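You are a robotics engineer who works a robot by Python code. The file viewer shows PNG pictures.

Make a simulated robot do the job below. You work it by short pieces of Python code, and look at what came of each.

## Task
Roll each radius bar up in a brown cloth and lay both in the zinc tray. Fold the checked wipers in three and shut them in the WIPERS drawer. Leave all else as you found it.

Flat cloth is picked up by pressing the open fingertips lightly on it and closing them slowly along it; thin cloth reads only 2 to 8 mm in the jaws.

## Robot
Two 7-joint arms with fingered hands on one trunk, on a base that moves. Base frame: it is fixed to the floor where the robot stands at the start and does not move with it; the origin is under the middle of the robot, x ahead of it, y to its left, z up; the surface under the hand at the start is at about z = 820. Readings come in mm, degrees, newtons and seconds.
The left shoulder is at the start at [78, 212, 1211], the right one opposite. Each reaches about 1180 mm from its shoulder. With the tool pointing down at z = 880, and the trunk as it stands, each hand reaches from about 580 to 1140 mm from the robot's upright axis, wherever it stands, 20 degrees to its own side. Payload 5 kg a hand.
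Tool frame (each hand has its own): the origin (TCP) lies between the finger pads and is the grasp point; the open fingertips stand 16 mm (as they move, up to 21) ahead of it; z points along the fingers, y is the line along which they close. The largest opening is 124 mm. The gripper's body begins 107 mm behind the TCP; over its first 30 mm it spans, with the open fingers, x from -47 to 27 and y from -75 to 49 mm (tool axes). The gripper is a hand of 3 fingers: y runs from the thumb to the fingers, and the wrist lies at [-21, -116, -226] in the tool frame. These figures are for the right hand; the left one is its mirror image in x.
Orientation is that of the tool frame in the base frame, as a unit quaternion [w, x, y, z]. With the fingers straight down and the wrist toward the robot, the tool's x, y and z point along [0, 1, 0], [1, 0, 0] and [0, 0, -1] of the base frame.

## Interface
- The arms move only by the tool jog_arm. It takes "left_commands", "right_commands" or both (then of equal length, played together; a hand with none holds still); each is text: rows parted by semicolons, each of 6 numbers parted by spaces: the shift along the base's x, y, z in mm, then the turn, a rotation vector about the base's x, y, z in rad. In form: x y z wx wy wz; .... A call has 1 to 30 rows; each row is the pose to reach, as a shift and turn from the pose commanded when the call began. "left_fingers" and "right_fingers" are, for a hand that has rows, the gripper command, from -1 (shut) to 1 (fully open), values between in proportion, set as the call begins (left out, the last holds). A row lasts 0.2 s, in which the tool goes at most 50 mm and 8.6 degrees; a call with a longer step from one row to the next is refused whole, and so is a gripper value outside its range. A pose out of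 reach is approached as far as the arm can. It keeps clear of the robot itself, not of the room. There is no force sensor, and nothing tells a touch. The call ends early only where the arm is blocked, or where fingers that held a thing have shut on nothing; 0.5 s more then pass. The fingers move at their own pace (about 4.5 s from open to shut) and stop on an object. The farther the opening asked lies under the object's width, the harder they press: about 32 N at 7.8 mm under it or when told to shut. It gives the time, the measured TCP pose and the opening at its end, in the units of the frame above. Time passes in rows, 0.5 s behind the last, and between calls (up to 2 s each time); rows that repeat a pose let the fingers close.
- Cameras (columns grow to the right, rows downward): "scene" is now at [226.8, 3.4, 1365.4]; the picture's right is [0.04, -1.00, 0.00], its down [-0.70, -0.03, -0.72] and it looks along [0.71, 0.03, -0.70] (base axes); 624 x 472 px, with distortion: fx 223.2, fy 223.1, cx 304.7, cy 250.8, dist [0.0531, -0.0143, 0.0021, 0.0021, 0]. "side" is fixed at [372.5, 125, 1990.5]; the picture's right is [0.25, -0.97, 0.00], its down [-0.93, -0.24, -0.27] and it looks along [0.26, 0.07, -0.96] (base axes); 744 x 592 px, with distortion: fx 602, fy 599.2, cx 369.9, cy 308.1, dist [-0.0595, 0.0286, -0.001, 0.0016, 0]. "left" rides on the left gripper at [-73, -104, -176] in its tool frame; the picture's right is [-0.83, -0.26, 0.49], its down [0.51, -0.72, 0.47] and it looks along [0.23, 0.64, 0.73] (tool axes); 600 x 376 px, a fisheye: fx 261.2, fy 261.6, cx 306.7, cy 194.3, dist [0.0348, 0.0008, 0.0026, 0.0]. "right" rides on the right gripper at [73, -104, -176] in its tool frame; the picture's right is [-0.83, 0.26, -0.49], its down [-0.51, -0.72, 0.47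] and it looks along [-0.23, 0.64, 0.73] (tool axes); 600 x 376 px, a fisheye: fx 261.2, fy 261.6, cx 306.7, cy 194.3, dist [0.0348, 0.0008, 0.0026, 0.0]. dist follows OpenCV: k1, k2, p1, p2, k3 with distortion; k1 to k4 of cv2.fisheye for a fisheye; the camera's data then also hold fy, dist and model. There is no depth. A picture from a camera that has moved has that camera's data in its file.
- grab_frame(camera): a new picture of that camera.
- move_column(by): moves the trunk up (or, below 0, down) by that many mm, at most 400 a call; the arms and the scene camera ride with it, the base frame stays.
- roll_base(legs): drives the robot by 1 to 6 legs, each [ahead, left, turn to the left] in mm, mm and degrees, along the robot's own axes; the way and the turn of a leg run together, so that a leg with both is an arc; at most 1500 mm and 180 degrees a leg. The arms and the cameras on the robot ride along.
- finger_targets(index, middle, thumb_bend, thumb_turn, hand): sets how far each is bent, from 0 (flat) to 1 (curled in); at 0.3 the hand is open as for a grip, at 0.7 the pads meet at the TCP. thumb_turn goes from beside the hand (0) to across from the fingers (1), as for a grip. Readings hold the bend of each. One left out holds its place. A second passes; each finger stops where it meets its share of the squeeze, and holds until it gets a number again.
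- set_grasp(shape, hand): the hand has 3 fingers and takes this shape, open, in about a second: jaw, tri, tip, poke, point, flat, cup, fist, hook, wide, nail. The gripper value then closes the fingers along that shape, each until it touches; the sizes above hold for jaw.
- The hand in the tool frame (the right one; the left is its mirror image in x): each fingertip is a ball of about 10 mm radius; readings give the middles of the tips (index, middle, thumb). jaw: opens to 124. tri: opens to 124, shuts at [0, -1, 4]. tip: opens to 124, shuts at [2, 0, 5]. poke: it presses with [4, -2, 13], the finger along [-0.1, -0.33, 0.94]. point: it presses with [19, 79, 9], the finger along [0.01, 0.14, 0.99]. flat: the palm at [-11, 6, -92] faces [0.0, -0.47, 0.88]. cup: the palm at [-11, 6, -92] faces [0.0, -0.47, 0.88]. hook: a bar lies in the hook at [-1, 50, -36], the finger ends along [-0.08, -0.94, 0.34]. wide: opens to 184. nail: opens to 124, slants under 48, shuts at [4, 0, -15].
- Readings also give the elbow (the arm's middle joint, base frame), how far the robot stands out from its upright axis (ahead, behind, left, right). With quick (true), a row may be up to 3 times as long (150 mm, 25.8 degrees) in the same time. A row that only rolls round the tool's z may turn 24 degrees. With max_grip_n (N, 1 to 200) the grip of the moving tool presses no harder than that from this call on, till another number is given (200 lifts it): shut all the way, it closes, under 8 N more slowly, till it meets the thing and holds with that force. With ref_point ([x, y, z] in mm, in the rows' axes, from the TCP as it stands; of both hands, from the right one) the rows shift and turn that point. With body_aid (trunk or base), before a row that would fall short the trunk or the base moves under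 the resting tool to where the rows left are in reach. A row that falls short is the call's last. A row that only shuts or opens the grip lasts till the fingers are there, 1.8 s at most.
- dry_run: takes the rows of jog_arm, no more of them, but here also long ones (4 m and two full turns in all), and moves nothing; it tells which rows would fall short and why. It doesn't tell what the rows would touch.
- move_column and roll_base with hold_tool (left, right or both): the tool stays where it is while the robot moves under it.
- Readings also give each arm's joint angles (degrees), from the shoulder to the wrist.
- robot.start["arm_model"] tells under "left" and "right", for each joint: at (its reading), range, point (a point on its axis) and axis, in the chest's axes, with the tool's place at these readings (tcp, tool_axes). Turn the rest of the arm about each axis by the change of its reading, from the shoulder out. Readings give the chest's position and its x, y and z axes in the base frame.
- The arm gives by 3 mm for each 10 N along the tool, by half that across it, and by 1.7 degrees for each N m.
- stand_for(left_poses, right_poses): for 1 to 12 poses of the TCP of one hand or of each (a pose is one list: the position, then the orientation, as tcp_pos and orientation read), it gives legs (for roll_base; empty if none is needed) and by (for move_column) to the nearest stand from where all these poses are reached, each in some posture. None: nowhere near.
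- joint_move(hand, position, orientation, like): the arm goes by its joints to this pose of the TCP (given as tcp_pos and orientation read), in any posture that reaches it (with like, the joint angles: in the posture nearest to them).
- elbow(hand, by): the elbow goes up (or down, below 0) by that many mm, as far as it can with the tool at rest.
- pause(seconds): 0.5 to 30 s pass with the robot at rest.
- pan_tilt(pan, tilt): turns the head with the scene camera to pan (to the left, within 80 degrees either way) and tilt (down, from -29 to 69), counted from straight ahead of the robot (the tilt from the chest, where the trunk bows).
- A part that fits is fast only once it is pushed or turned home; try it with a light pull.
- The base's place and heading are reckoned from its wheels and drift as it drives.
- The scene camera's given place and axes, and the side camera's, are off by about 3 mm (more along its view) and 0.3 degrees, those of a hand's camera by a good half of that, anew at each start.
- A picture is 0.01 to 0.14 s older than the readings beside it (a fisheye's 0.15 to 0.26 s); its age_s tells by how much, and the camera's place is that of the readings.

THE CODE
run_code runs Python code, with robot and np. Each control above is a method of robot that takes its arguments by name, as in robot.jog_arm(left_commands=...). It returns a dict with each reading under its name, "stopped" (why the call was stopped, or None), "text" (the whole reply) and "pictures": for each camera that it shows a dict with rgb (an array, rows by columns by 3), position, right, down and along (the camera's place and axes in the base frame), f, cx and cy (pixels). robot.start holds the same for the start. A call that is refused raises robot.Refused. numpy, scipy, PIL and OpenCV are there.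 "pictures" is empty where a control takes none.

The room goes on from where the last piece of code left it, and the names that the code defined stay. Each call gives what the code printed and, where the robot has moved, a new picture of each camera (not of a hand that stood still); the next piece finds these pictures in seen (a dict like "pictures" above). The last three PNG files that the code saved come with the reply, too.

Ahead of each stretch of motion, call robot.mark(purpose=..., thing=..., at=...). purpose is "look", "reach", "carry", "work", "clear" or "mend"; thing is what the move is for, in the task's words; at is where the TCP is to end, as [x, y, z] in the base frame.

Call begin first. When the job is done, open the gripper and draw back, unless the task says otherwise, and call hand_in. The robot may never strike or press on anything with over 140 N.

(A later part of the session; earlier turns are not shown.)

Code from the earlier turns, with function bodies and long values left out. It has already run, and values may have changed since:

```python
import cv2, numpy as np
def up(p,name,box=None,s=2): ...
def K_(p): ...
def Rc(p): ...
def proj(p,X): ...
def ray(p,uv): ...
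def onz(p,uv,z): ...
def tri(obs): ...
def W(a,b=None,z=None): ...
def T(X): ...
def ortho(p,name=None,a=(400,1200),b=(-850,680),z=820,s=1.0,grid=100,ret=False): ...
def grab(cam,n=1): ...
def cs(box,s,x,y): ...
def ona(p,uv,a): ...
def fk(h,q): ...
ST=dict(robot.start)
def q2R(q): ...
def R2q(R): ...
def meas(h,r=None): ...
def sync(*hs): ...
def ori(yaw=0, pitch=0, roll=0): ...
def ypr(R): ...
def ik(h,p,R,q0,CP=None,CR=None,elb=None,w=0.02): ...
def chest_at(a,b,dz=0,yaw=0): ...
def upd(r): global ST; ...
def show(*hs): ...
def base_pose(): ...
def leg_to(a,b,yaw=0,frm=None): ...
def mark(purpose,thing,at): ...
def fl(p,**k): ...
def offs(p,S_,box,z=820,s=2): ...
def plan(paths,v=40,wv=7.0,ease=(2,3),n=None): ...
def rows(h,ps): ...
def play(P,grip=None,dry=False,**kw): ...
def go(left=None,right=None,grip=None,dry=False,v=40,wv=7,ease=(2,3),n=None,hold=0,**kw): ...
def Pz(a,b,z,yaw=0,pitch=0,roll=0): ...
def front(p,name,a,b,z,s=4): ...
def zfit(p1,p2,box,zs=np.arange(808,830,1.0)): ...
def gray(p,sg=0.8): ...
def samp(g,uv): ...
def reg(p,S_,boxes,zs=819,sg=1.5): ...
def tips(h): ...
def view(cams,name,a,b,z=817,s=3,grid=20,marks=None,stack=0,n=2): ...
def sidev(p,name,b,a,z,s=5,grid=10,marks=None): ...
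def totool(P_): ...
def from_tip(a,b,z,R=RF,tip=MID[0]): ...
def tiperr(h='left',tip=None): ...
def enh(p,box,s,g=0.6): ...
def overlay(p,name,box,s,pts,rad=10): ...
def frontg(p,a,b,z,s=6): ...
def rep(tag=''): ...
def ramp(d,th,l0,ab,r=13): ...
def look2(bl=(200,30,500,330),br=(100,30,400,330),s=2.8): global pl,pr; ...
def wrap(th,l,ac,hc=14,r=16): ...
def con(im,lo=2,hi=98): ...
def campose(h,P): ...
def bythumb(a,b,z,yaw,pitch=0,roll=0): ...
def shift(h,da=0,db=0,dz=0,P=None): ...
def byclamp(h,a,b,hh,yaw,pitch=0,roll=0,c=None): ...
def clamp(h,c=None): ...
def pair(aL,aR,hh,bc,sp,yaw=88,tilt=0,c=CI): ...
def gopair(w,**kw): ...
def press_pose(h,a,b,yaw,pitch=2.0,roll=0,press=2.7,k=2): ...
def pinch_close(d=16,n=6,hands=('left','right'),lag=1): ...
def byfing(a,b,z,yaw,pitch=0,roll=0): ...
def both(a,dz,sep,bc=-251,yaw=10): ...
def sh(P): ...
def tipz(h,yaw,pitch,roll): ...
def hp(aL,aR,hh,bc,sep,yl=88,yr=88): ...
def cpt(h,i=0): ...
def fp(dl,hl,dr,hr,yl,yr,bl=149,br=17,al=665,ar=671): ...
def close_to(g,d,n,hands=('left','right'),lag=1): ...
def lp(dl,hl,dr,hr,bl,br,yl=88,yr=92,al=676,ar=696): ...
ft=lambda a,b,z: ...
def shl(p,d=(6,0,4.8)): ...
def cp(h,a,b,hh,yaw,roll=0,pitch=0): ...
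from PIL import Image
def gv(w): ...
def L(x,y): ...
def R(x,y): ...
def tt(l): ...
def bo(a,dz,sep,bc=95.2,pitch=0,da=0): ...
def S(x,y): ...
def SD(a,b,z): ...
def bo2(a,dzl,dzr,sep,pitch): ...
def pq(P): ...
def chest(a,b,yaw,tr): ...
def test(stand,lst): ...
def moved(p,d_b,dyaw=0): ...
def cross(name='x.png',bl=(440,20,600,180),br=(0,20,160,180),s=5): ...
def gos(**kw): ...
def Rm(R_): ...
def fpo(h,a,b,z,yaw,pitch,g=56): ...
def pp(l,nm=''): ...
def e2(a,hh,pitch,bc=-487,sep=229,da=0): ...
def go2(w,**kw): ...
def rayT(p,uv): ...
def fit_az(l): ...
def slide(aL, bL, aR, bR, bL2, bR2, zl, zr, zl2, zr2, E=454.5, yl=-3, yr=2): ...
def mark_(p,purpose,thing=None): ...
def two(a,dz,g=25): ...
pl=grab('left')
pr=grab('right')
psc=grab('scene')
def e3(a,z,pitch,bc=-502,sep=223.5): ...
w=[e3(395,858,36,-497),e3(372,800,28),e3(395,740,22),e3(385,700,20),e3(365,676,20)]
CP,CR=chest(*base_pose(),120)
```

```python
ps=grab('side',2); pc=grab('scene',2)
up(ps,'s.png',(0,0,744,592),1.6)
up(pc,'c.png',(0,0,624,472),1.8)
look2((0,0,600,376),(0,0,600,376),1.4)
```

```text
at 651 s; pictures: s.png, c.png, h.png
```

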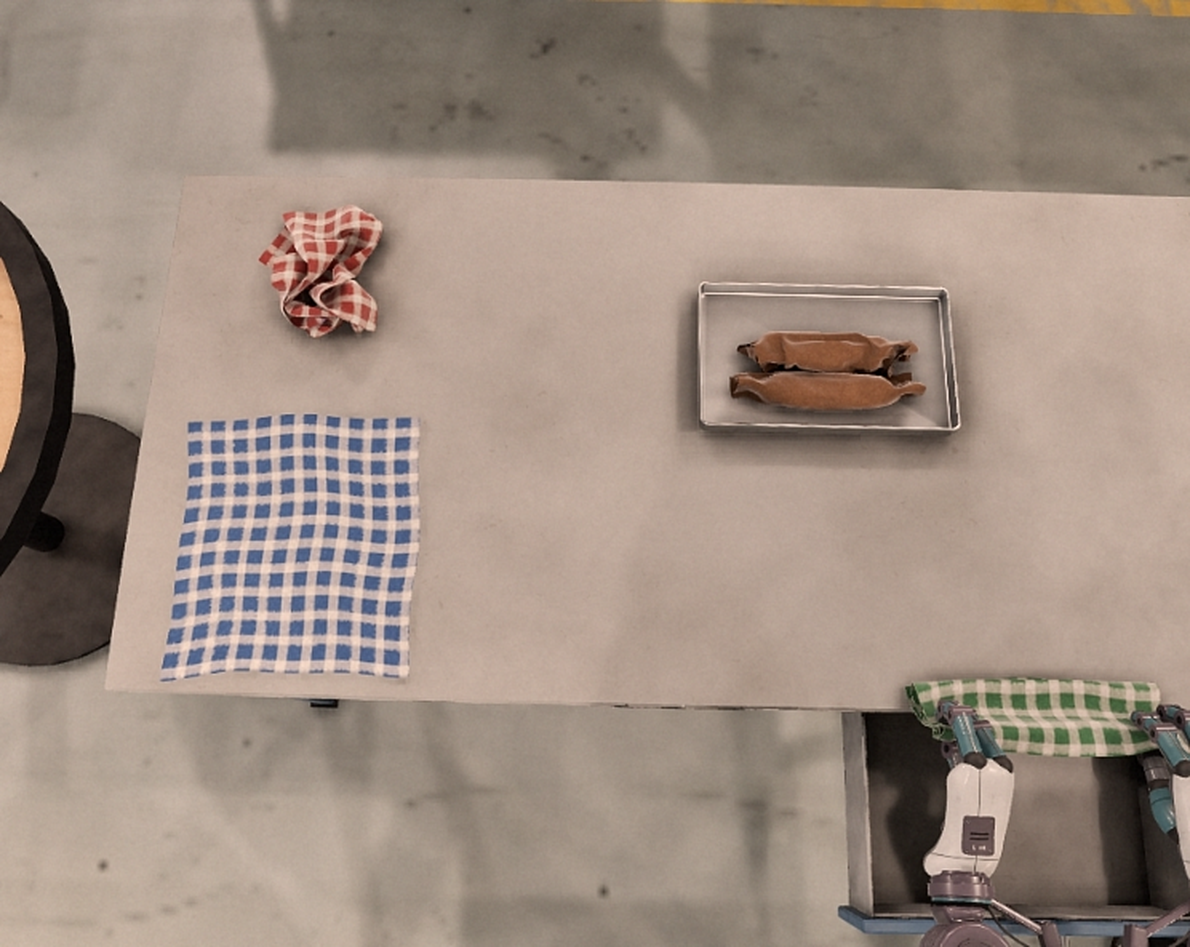

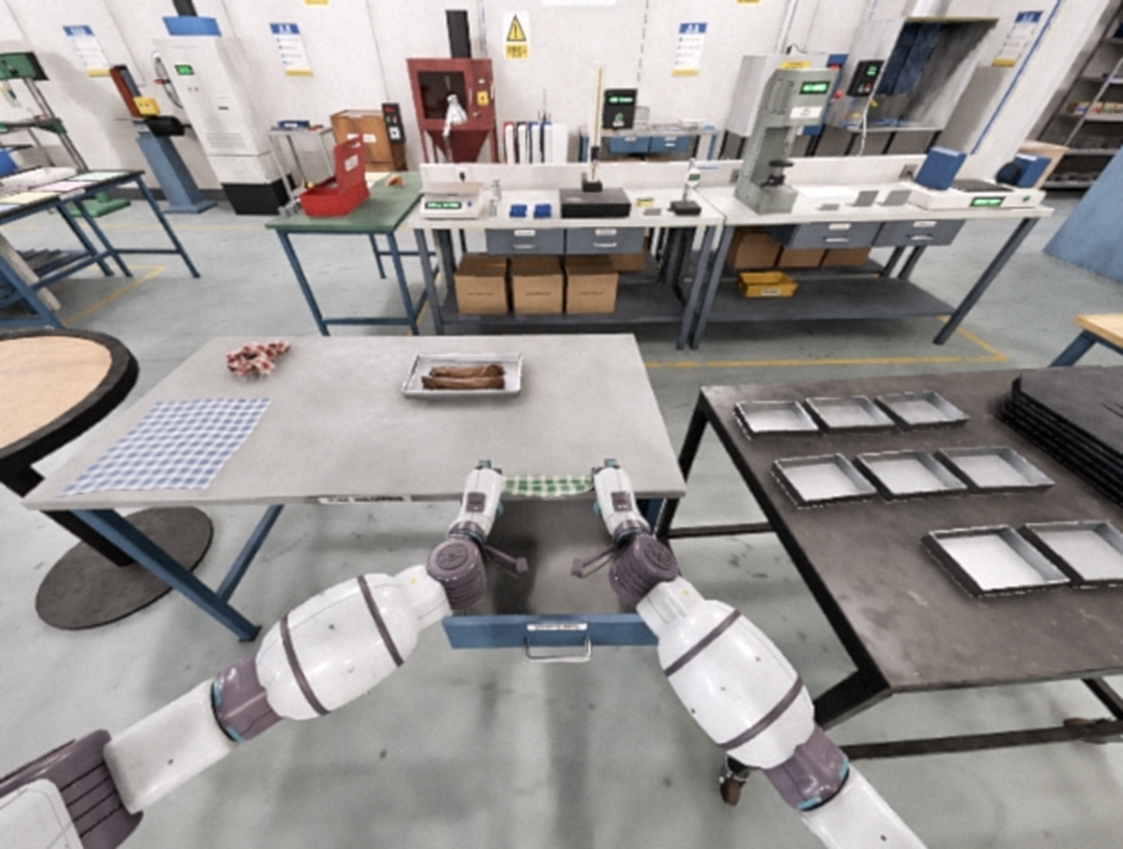

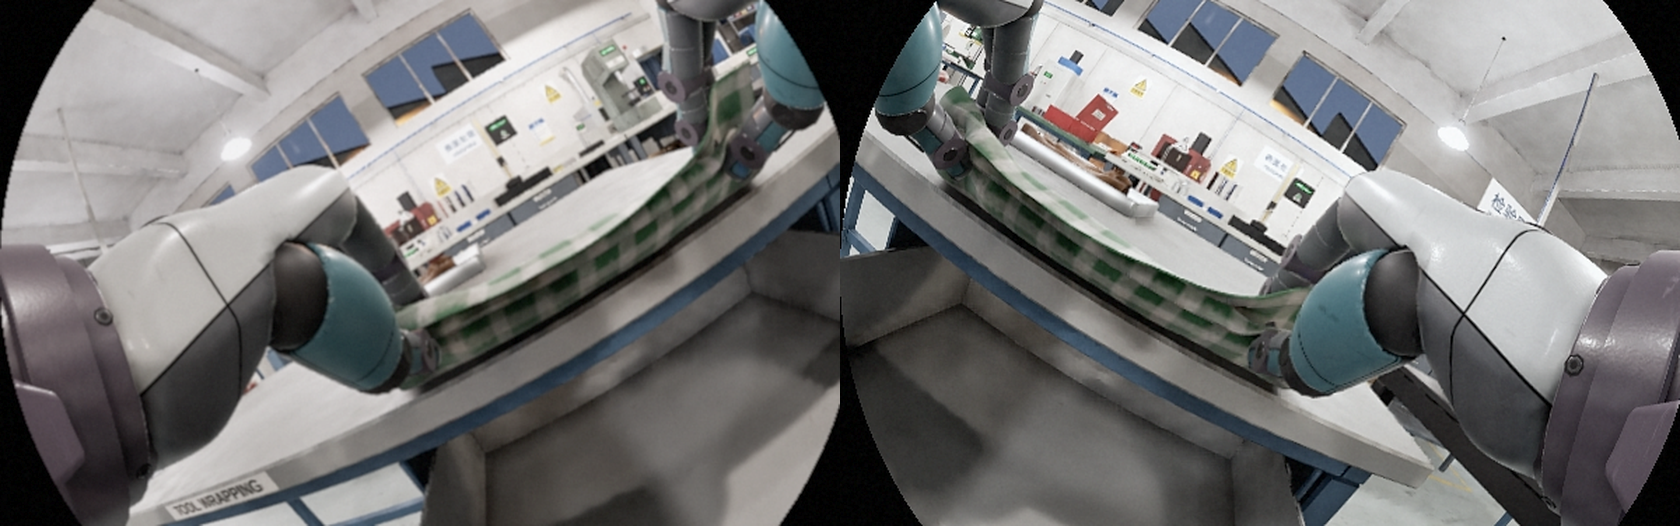

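```python
THING='green checked wiper'
mark_(e3(365,676,20)[0][0],'carry')
go2([e3(395,858,36,-497),e3(372,805,28),e3(395,752,24)],v=24,wv=5,ease=(2,3))
show()
look2((0,0,600,376),(0,0,600,376),1.5)
up(grab('side',2),'s.png',(500,400,744,592),4)
```

```text
left T [ 393.9 -389.8  749.8] ypr [-3.1 24.4  0.1] err [-0.6  0.4 -0.2] w 2.2 bend [0.66, 0.68, 0.7, 1.0] q [ 35.  38. -56. 105. -21. -56.  76.] elb [-62.  -5. 977.]
right T [ 395.9 -613.2  753.6] ypr [ 2.2 24.2  0.1] err [ 0.4  0.6 -0.4] w 3.8 bend [0.66, 0.67, 0.7, 1.0] q [ 26.  28. -40. 103. -16. -46.  53.] elb [-163. -897.  923.]
at 654 s; pictures: scene, right, left, side, h.png, s.png
```

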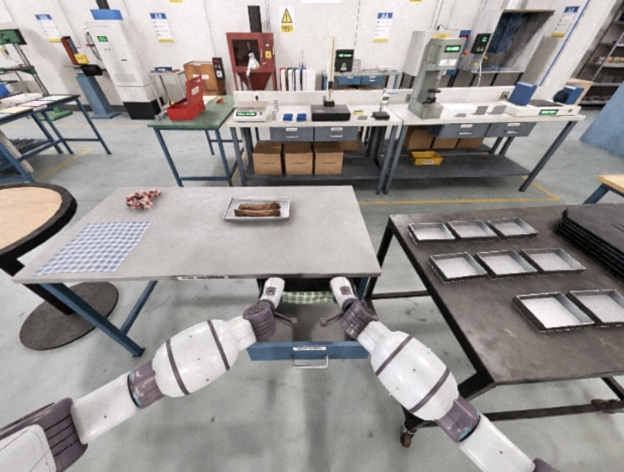

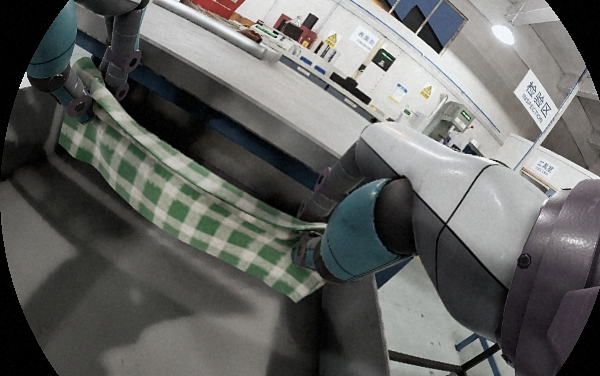

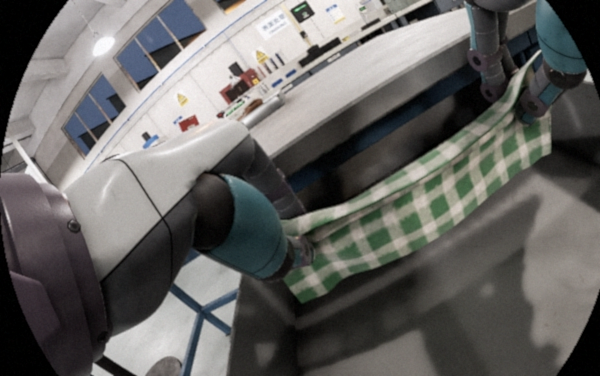

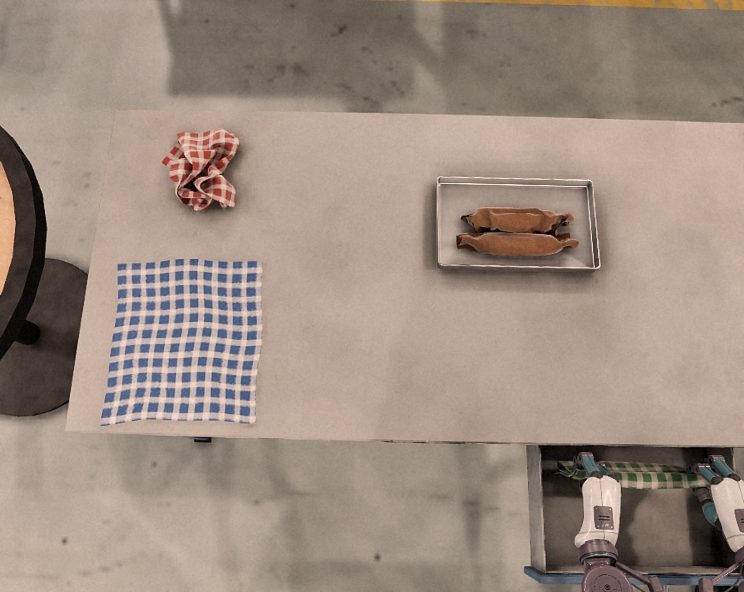

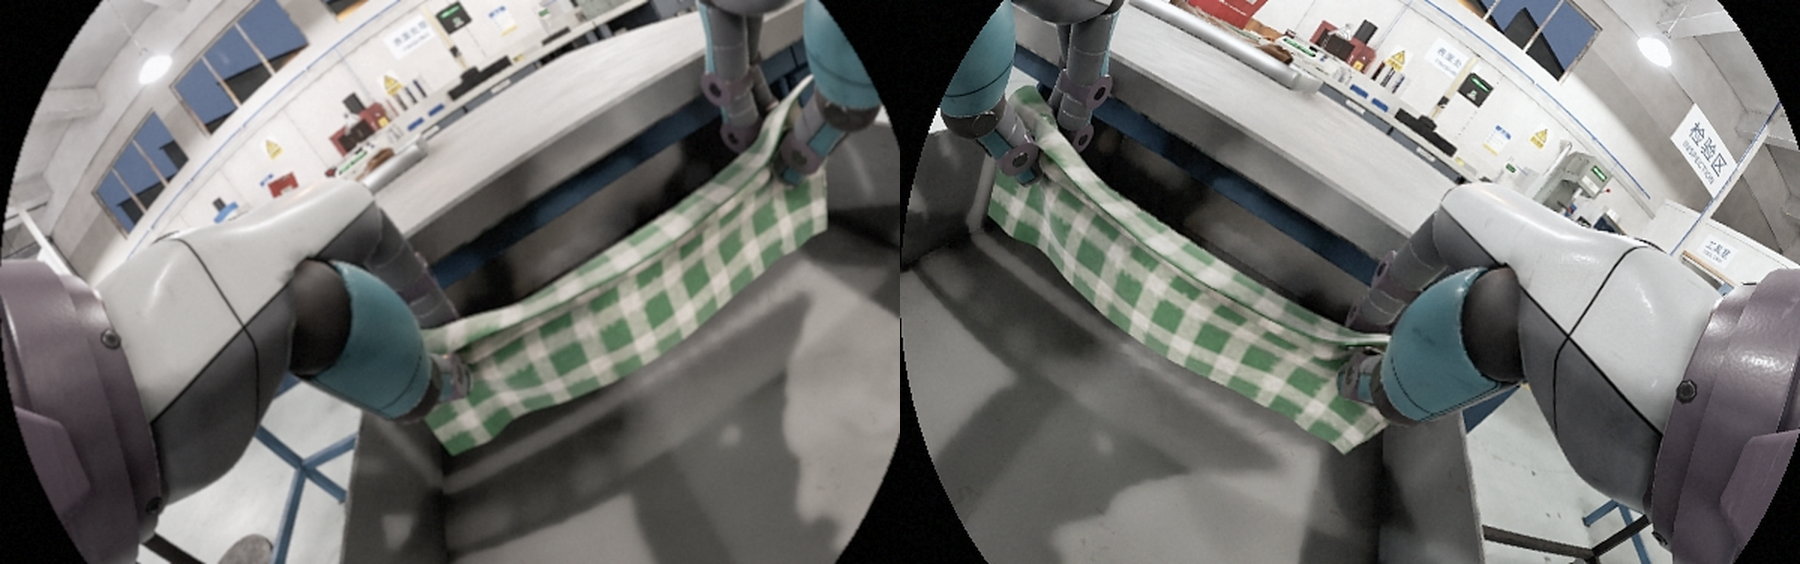

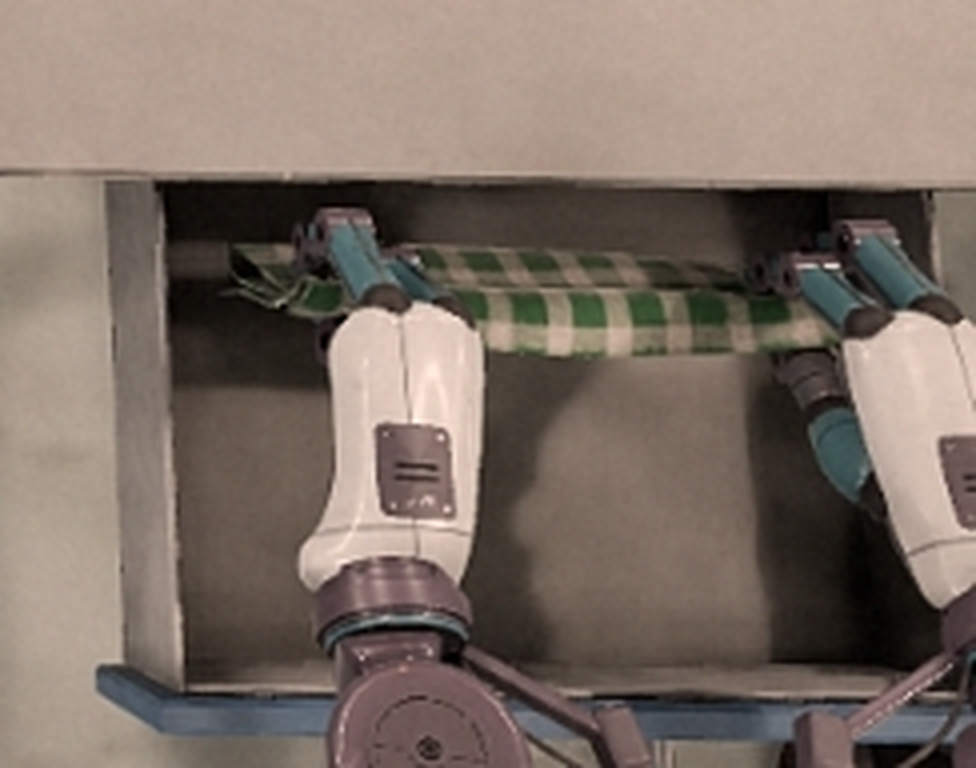

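```python
for nm,l,r_ in [('LL',(301.3,303.3),(58.7,142)),('LR',(551.3,154),(294.7,302))]:
    print(nm,tri([(pl,l),(pr,r_)]) if False else '')
Image.fromarray(np.concatenate([enh(pl,(220,100,600,376),2.6,.55),enh(pr,(0,100,380,376),2.6,.55)],1)).save('h.png')
```

```text
LL 
LR
at 654 s; pictures: h.png
```

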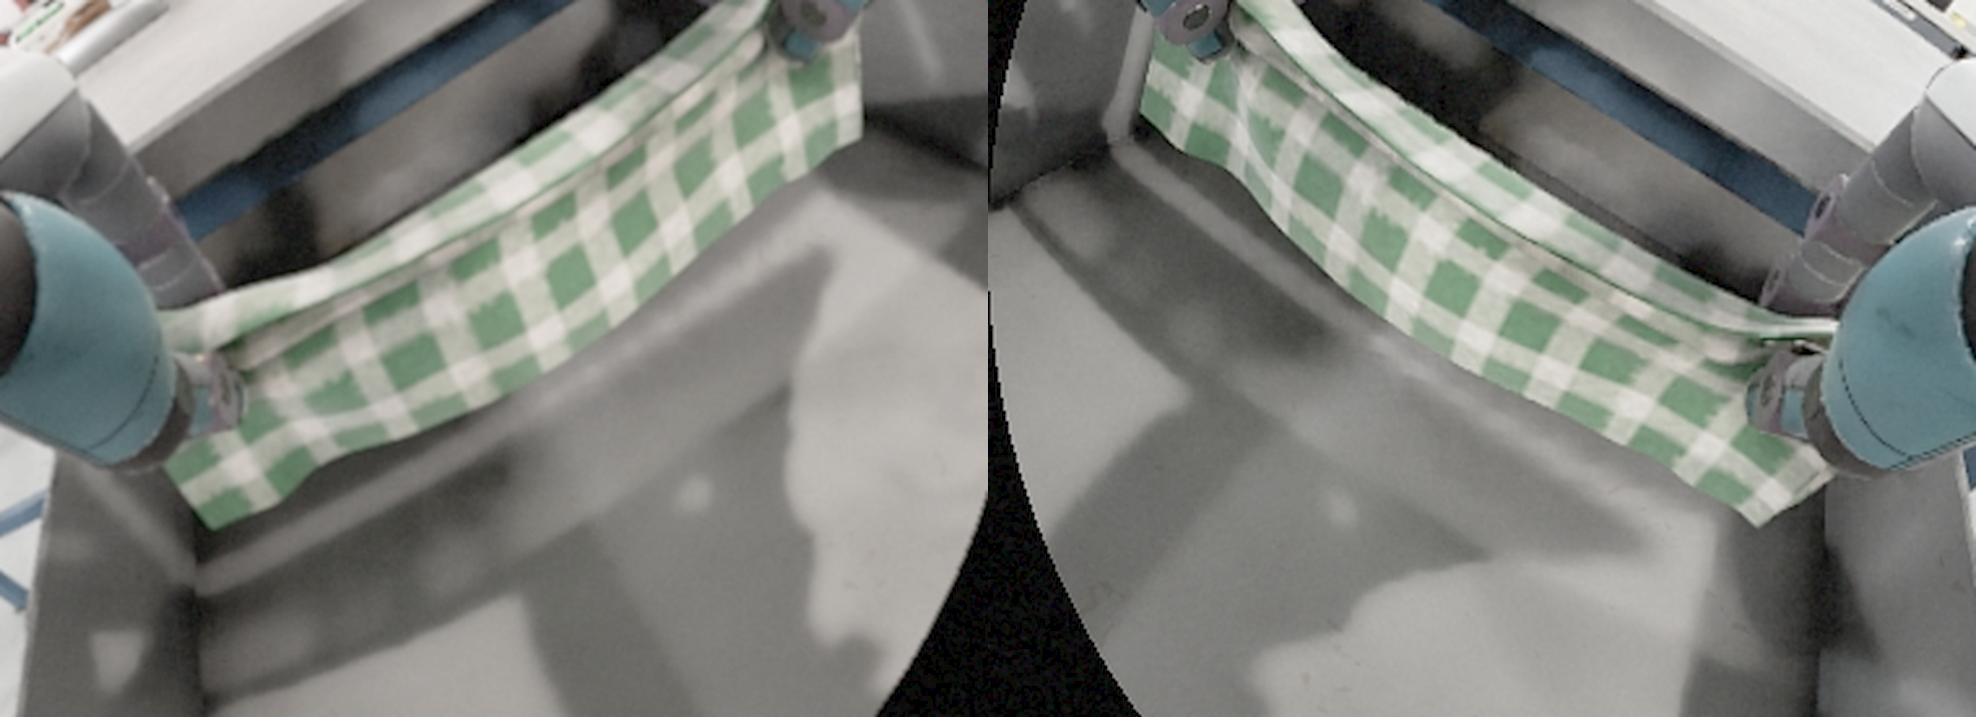

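```python
L=lambda x,y:(220+x/2.6-.3,100+y/2.6-.3); Rr=lambda x,y:((x-988)/2.6-.3,100+y/2.6-.3)
for nm,l,r_ in [('LL',L(213,530),Rr(1141,110)),('LR',L(863,138),Rr(1760,527)),('spot',L(695,493),Rr(1340,508)),('sh',L(522,597),Rr(1190,395)),('tip',L(830,247),Rr(1645,550)),('mid',L(548,368),Rr(1462,378))]:
    X,e=tri([(pl,l),(pr,r_)]); print(nm,T(X).round(1),e)
```

```text
LL [ 406.7 -338.7  684.2] [array([-1.2, -1.9]), array([-1.1,  1.9])]
LR [ 393.3 -643.7  686.2] [array([-2.5, -3.4]), array([-1.9,  3.8])]
spot [ 344.7 -505.   640.7] [array([-1.8, -2.7]), array([-1.5,  2.8])]
sh [ 346.4 -434.6  639.8] [array([-1.8, -3.3]), array([-2.,  3.])]
tip [ 388.1 -613.2  651.5] [array([-1.6, -2. ]), array([-1. ,  2.4])]
mid [ 507.7 -502.7  559. ] [array([-0.2, -0. ]), array([0.1, 0.2])]
at 654 s; pictures: none, as the robot has not moved
```

```python
ps=grab('side',2)
# knuckles of left hand: seen in right cam + side
S=lambda x,y:(500+x/4-.4,400+y/4-.4)
for nm,s_,r_ in [('PIP',S(345,222),((1108-900)/1.5,92/1.5))]:
    X,e=tri([(ps,s_),(pr,r_)]); print(nm,T(X).round(1),e)
up(pr,'h.png',(0,0,200,160),6)
up(ps,'s.png',(560,440,640,540),10)
```

```text
PIP [ 437.1 -386.8  795.2] [array([ 2.8, -2.2]), array([-7.2, -0.3])]
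at 654 s; pictures: h.png, s.png
```

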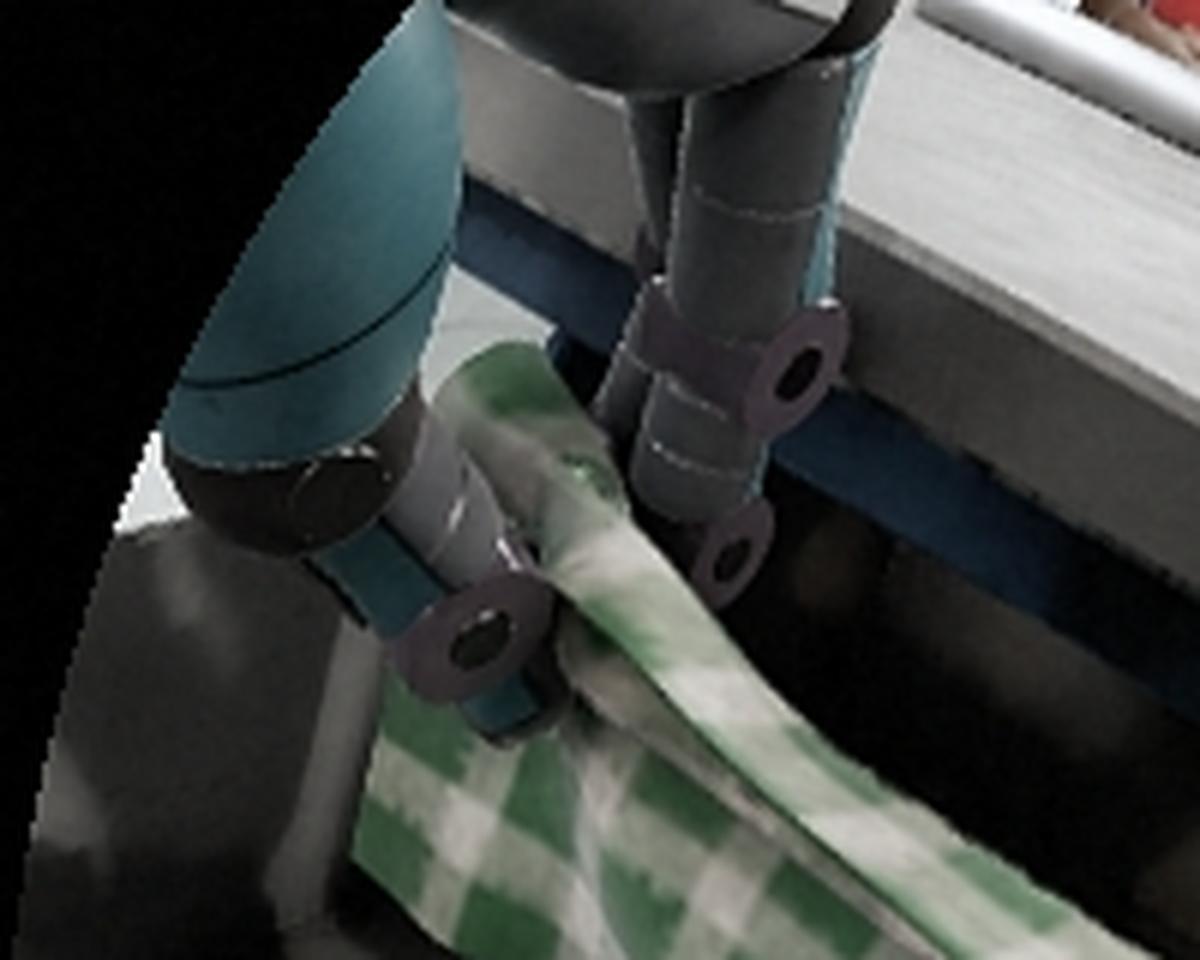

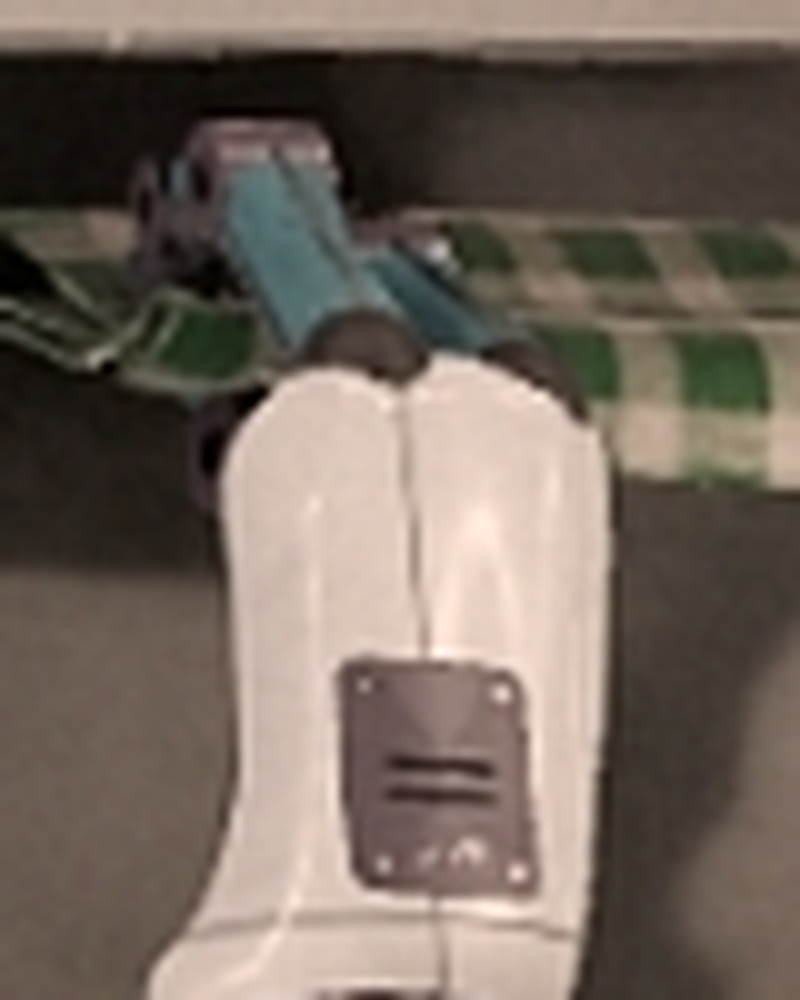

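```python
go2([e3(398,730,24),e3(411,707,24),e3(400,692,24),e3(376,674,24),e3(364,668,24)],v=14,ease=(2,2))
show()
look2((0,0,600,376),(0,0,600,376),1.5)
up(grab('side',2),'s.png',(500,400,744,592),4)
```

```text
left T [ 362.7 -390.6  666.1] ypr [-3.1 24.4  0. ] err [-0.8 -0.4  0.1] w 2.2 bend [0.66, 0.68, 0.7, 1.0] q [ 30.  35. -57.  98. -32. -50.  83.] elb [-94. -23. 952.]
right T [ 364.7 -613.2  670.5] ypr [ 2.2 24.3  0.1] err [0.2 0.6 0.5] w 3.8 bend [0.66, 0.67, 0.7, 1.0] q [ 20.  25. -38.  96. -26. -38.  58.] elb [-203. -872.  904.]
at 656 s; pictures: scene, right, left, side, h.png, s.png
```

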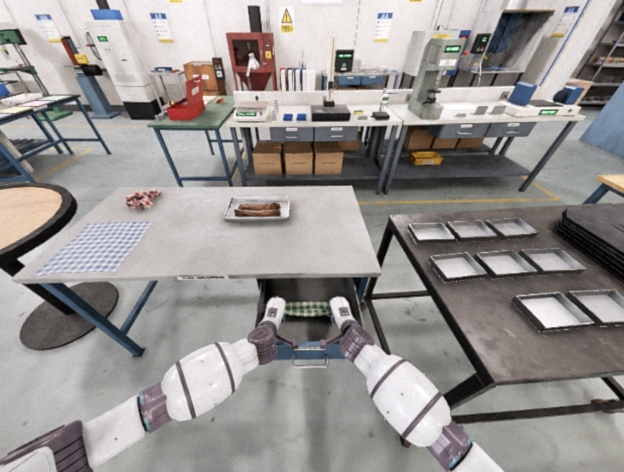

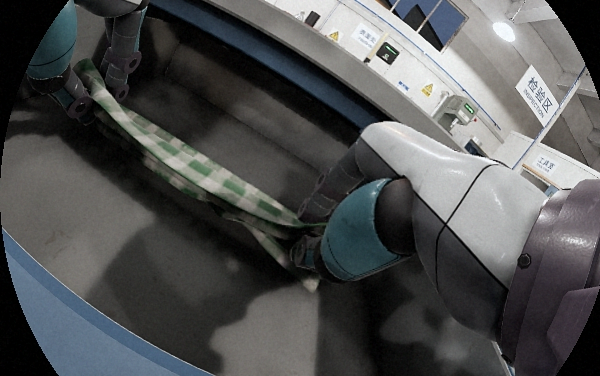

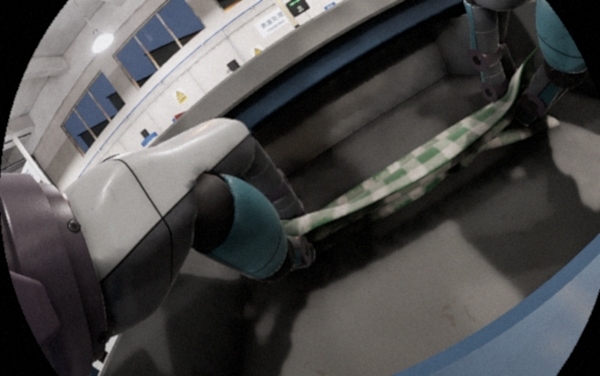

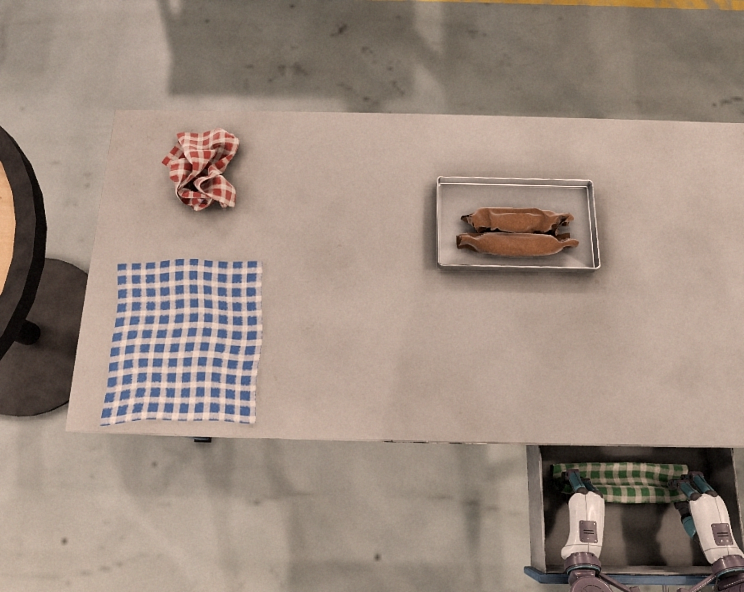

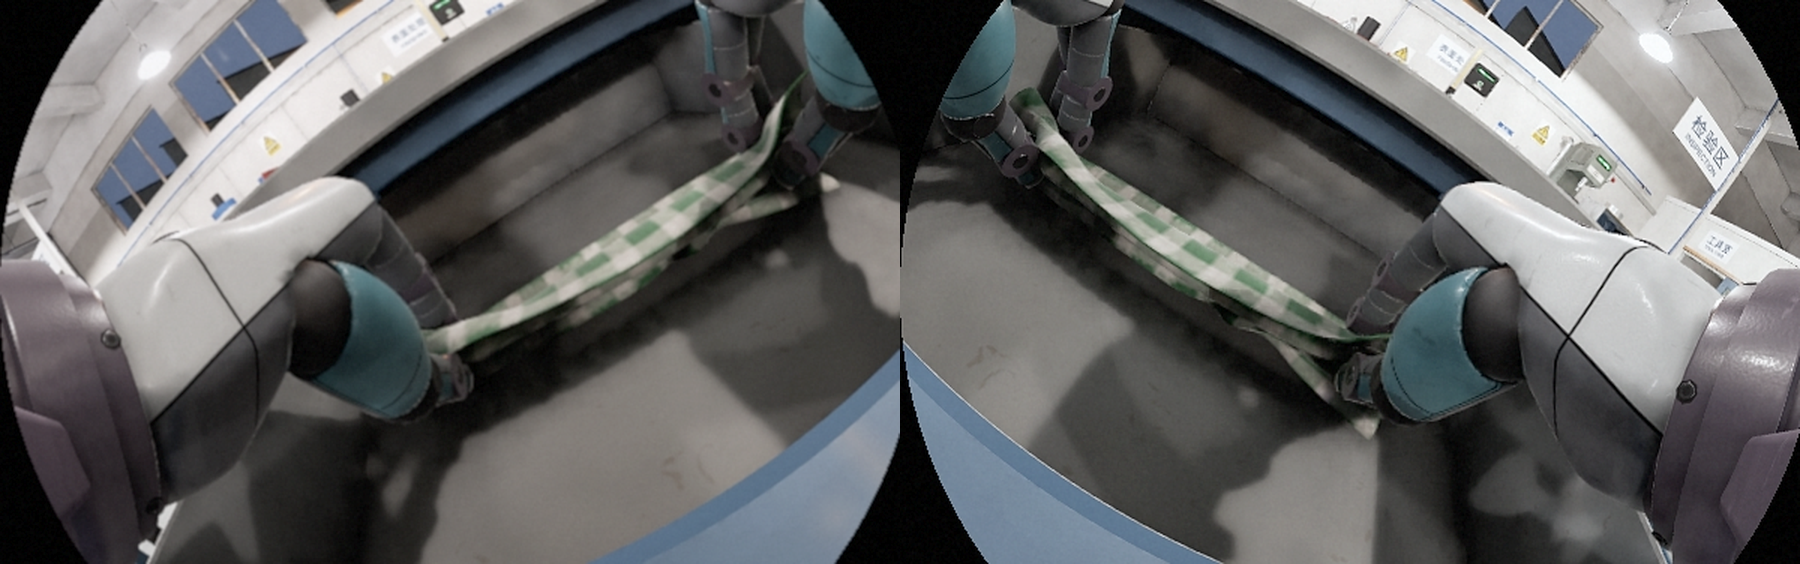

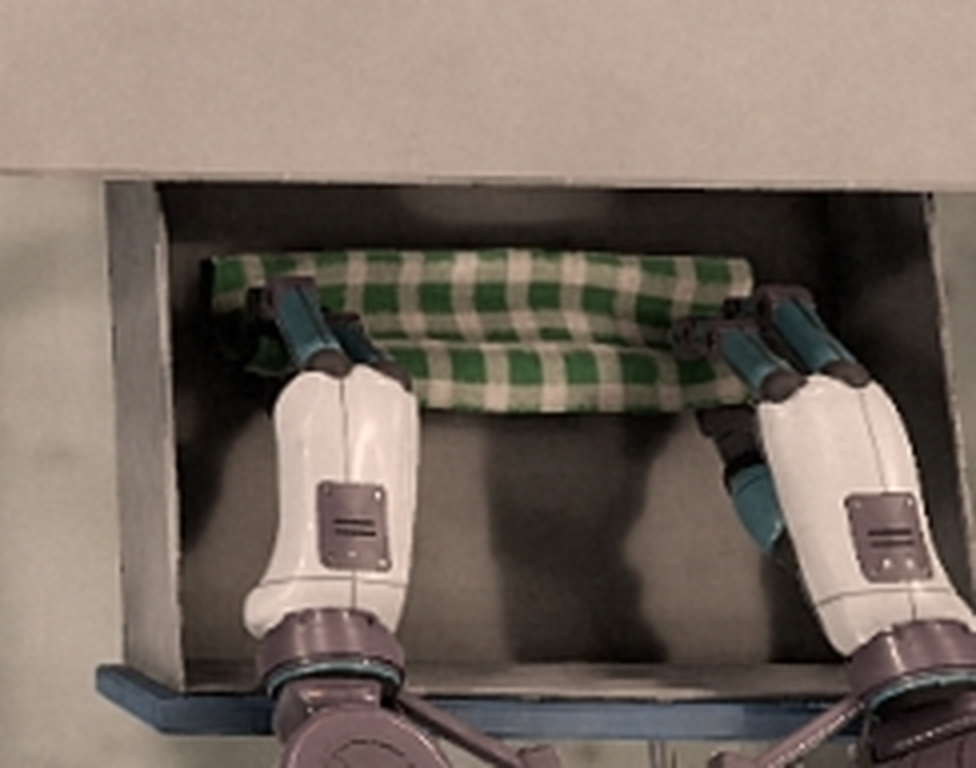

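```python
X,e=tri([(pl,(556,123)),(pr,(313,290))]); print(T(X).round(1),e)
pl=grab('left',6);pr=grab('right',6)
Image.fromarray(np.concatenate([enh(pl,(260,50,600,280),4.4,.5),enh(pr,(20,70,360,300),4.4,.5)],0)).save('h.png')
Image.fromarray(enh(grab('side',6),(540,445,720,525),8,.6)).save('s.png')
```

```text
[ 342.  -633.5  648.2] [array([-2.2, -2.9]), array([-1.7,  3.3])]
at 656 s; pictures: s.png
```

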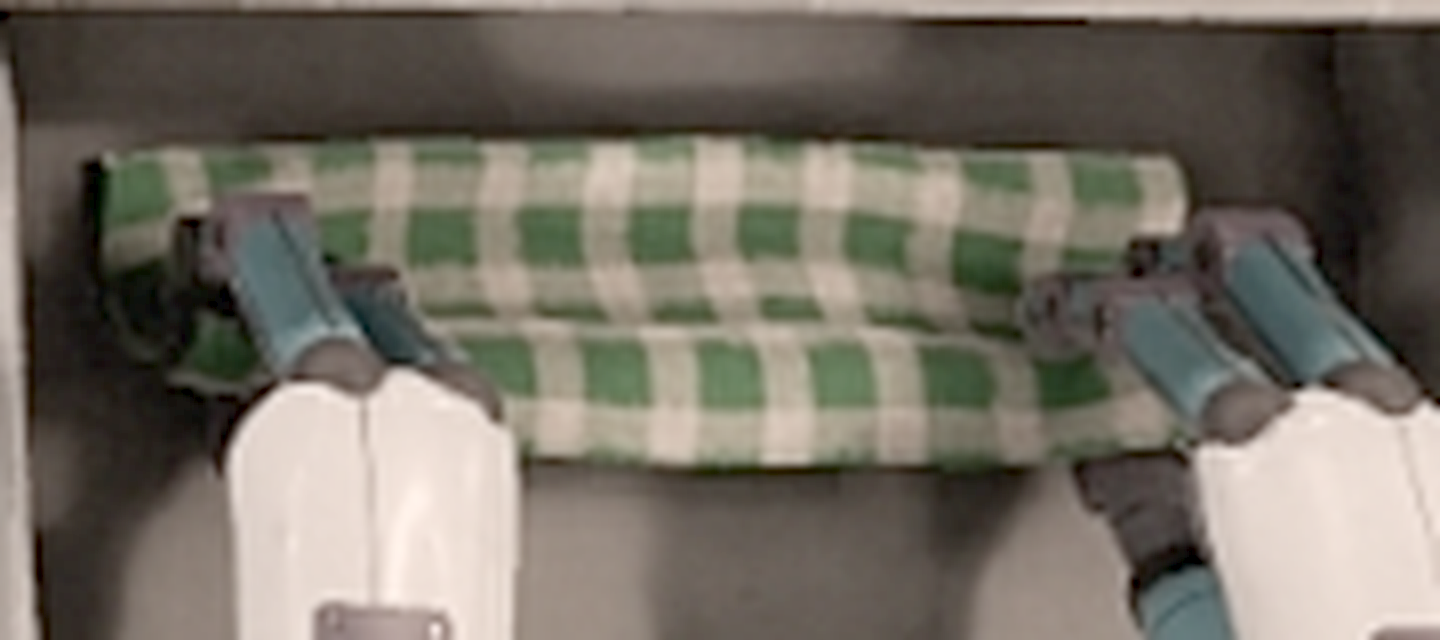

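```python
Image.fromarray(np.concatenate([enh(pl,(260,50,600,280),4,.5),enh(pr,(20,70,360,300),4,.5)],0)).save('h2.png')
```

```text
at 656 s; pictures: h2.png
```

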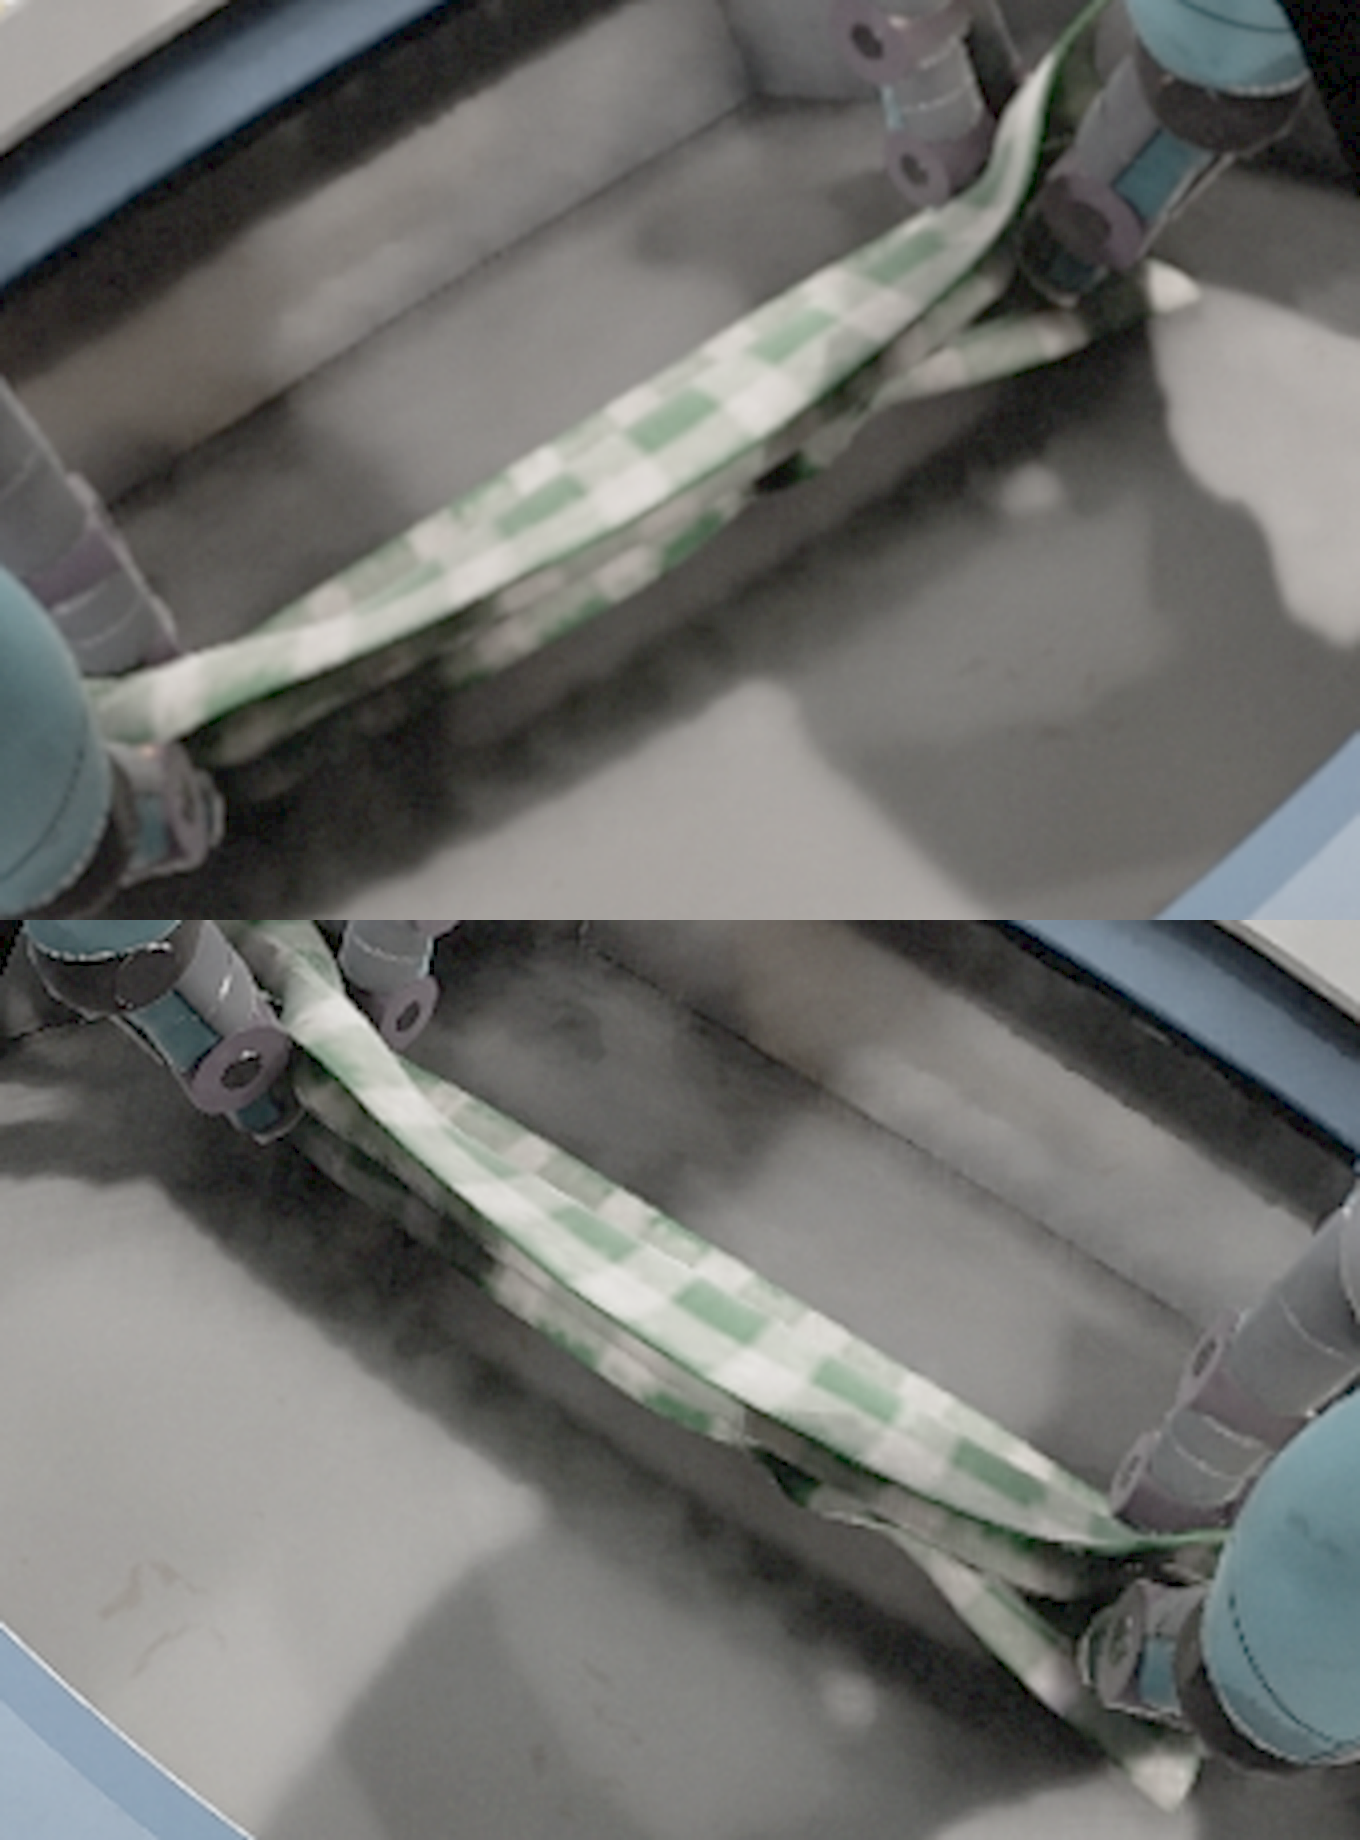

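```python
mark_(e3(412,724,36)[0][0],'mend')
go2([e3(372,700,27),e3(394,734,33),e3(411,724,36)],v=18,wv=4,ease=(2,3))
show()
pl=grab('left',3);pr=grab('right',3)
Image.fromarray(np.concatenate([enh(pl,(220,60,600,376),2.6,.55),enh(pr,(0,60,380,376),2.6,.55)],1)).save('h.png')
```

```text
left T [ 410.3 -390.8  722.7] ypr [-3.1 36.2  0.1] err [-0.2 -0.6  0.7] w 2.2 bend [0.66, 0.68, 0.7, 1.0] q [ 30.  34. -54.  97. -45. -48.  89.] elb [-92. -31. 948.]
right T [ 411.2 -613.8  726. ] ypr [ 2.2 36.2  0.1] err [-0.3 -0.1  0. ] w 3.8 bend [0.66, 0.67, 0.7, 1.0] q [ 19.  21. -33.  95. -40. -30.  65.] elb [-205. -847.  894.]
at 659 s; pictures: scene, right, left, side, h.png
```

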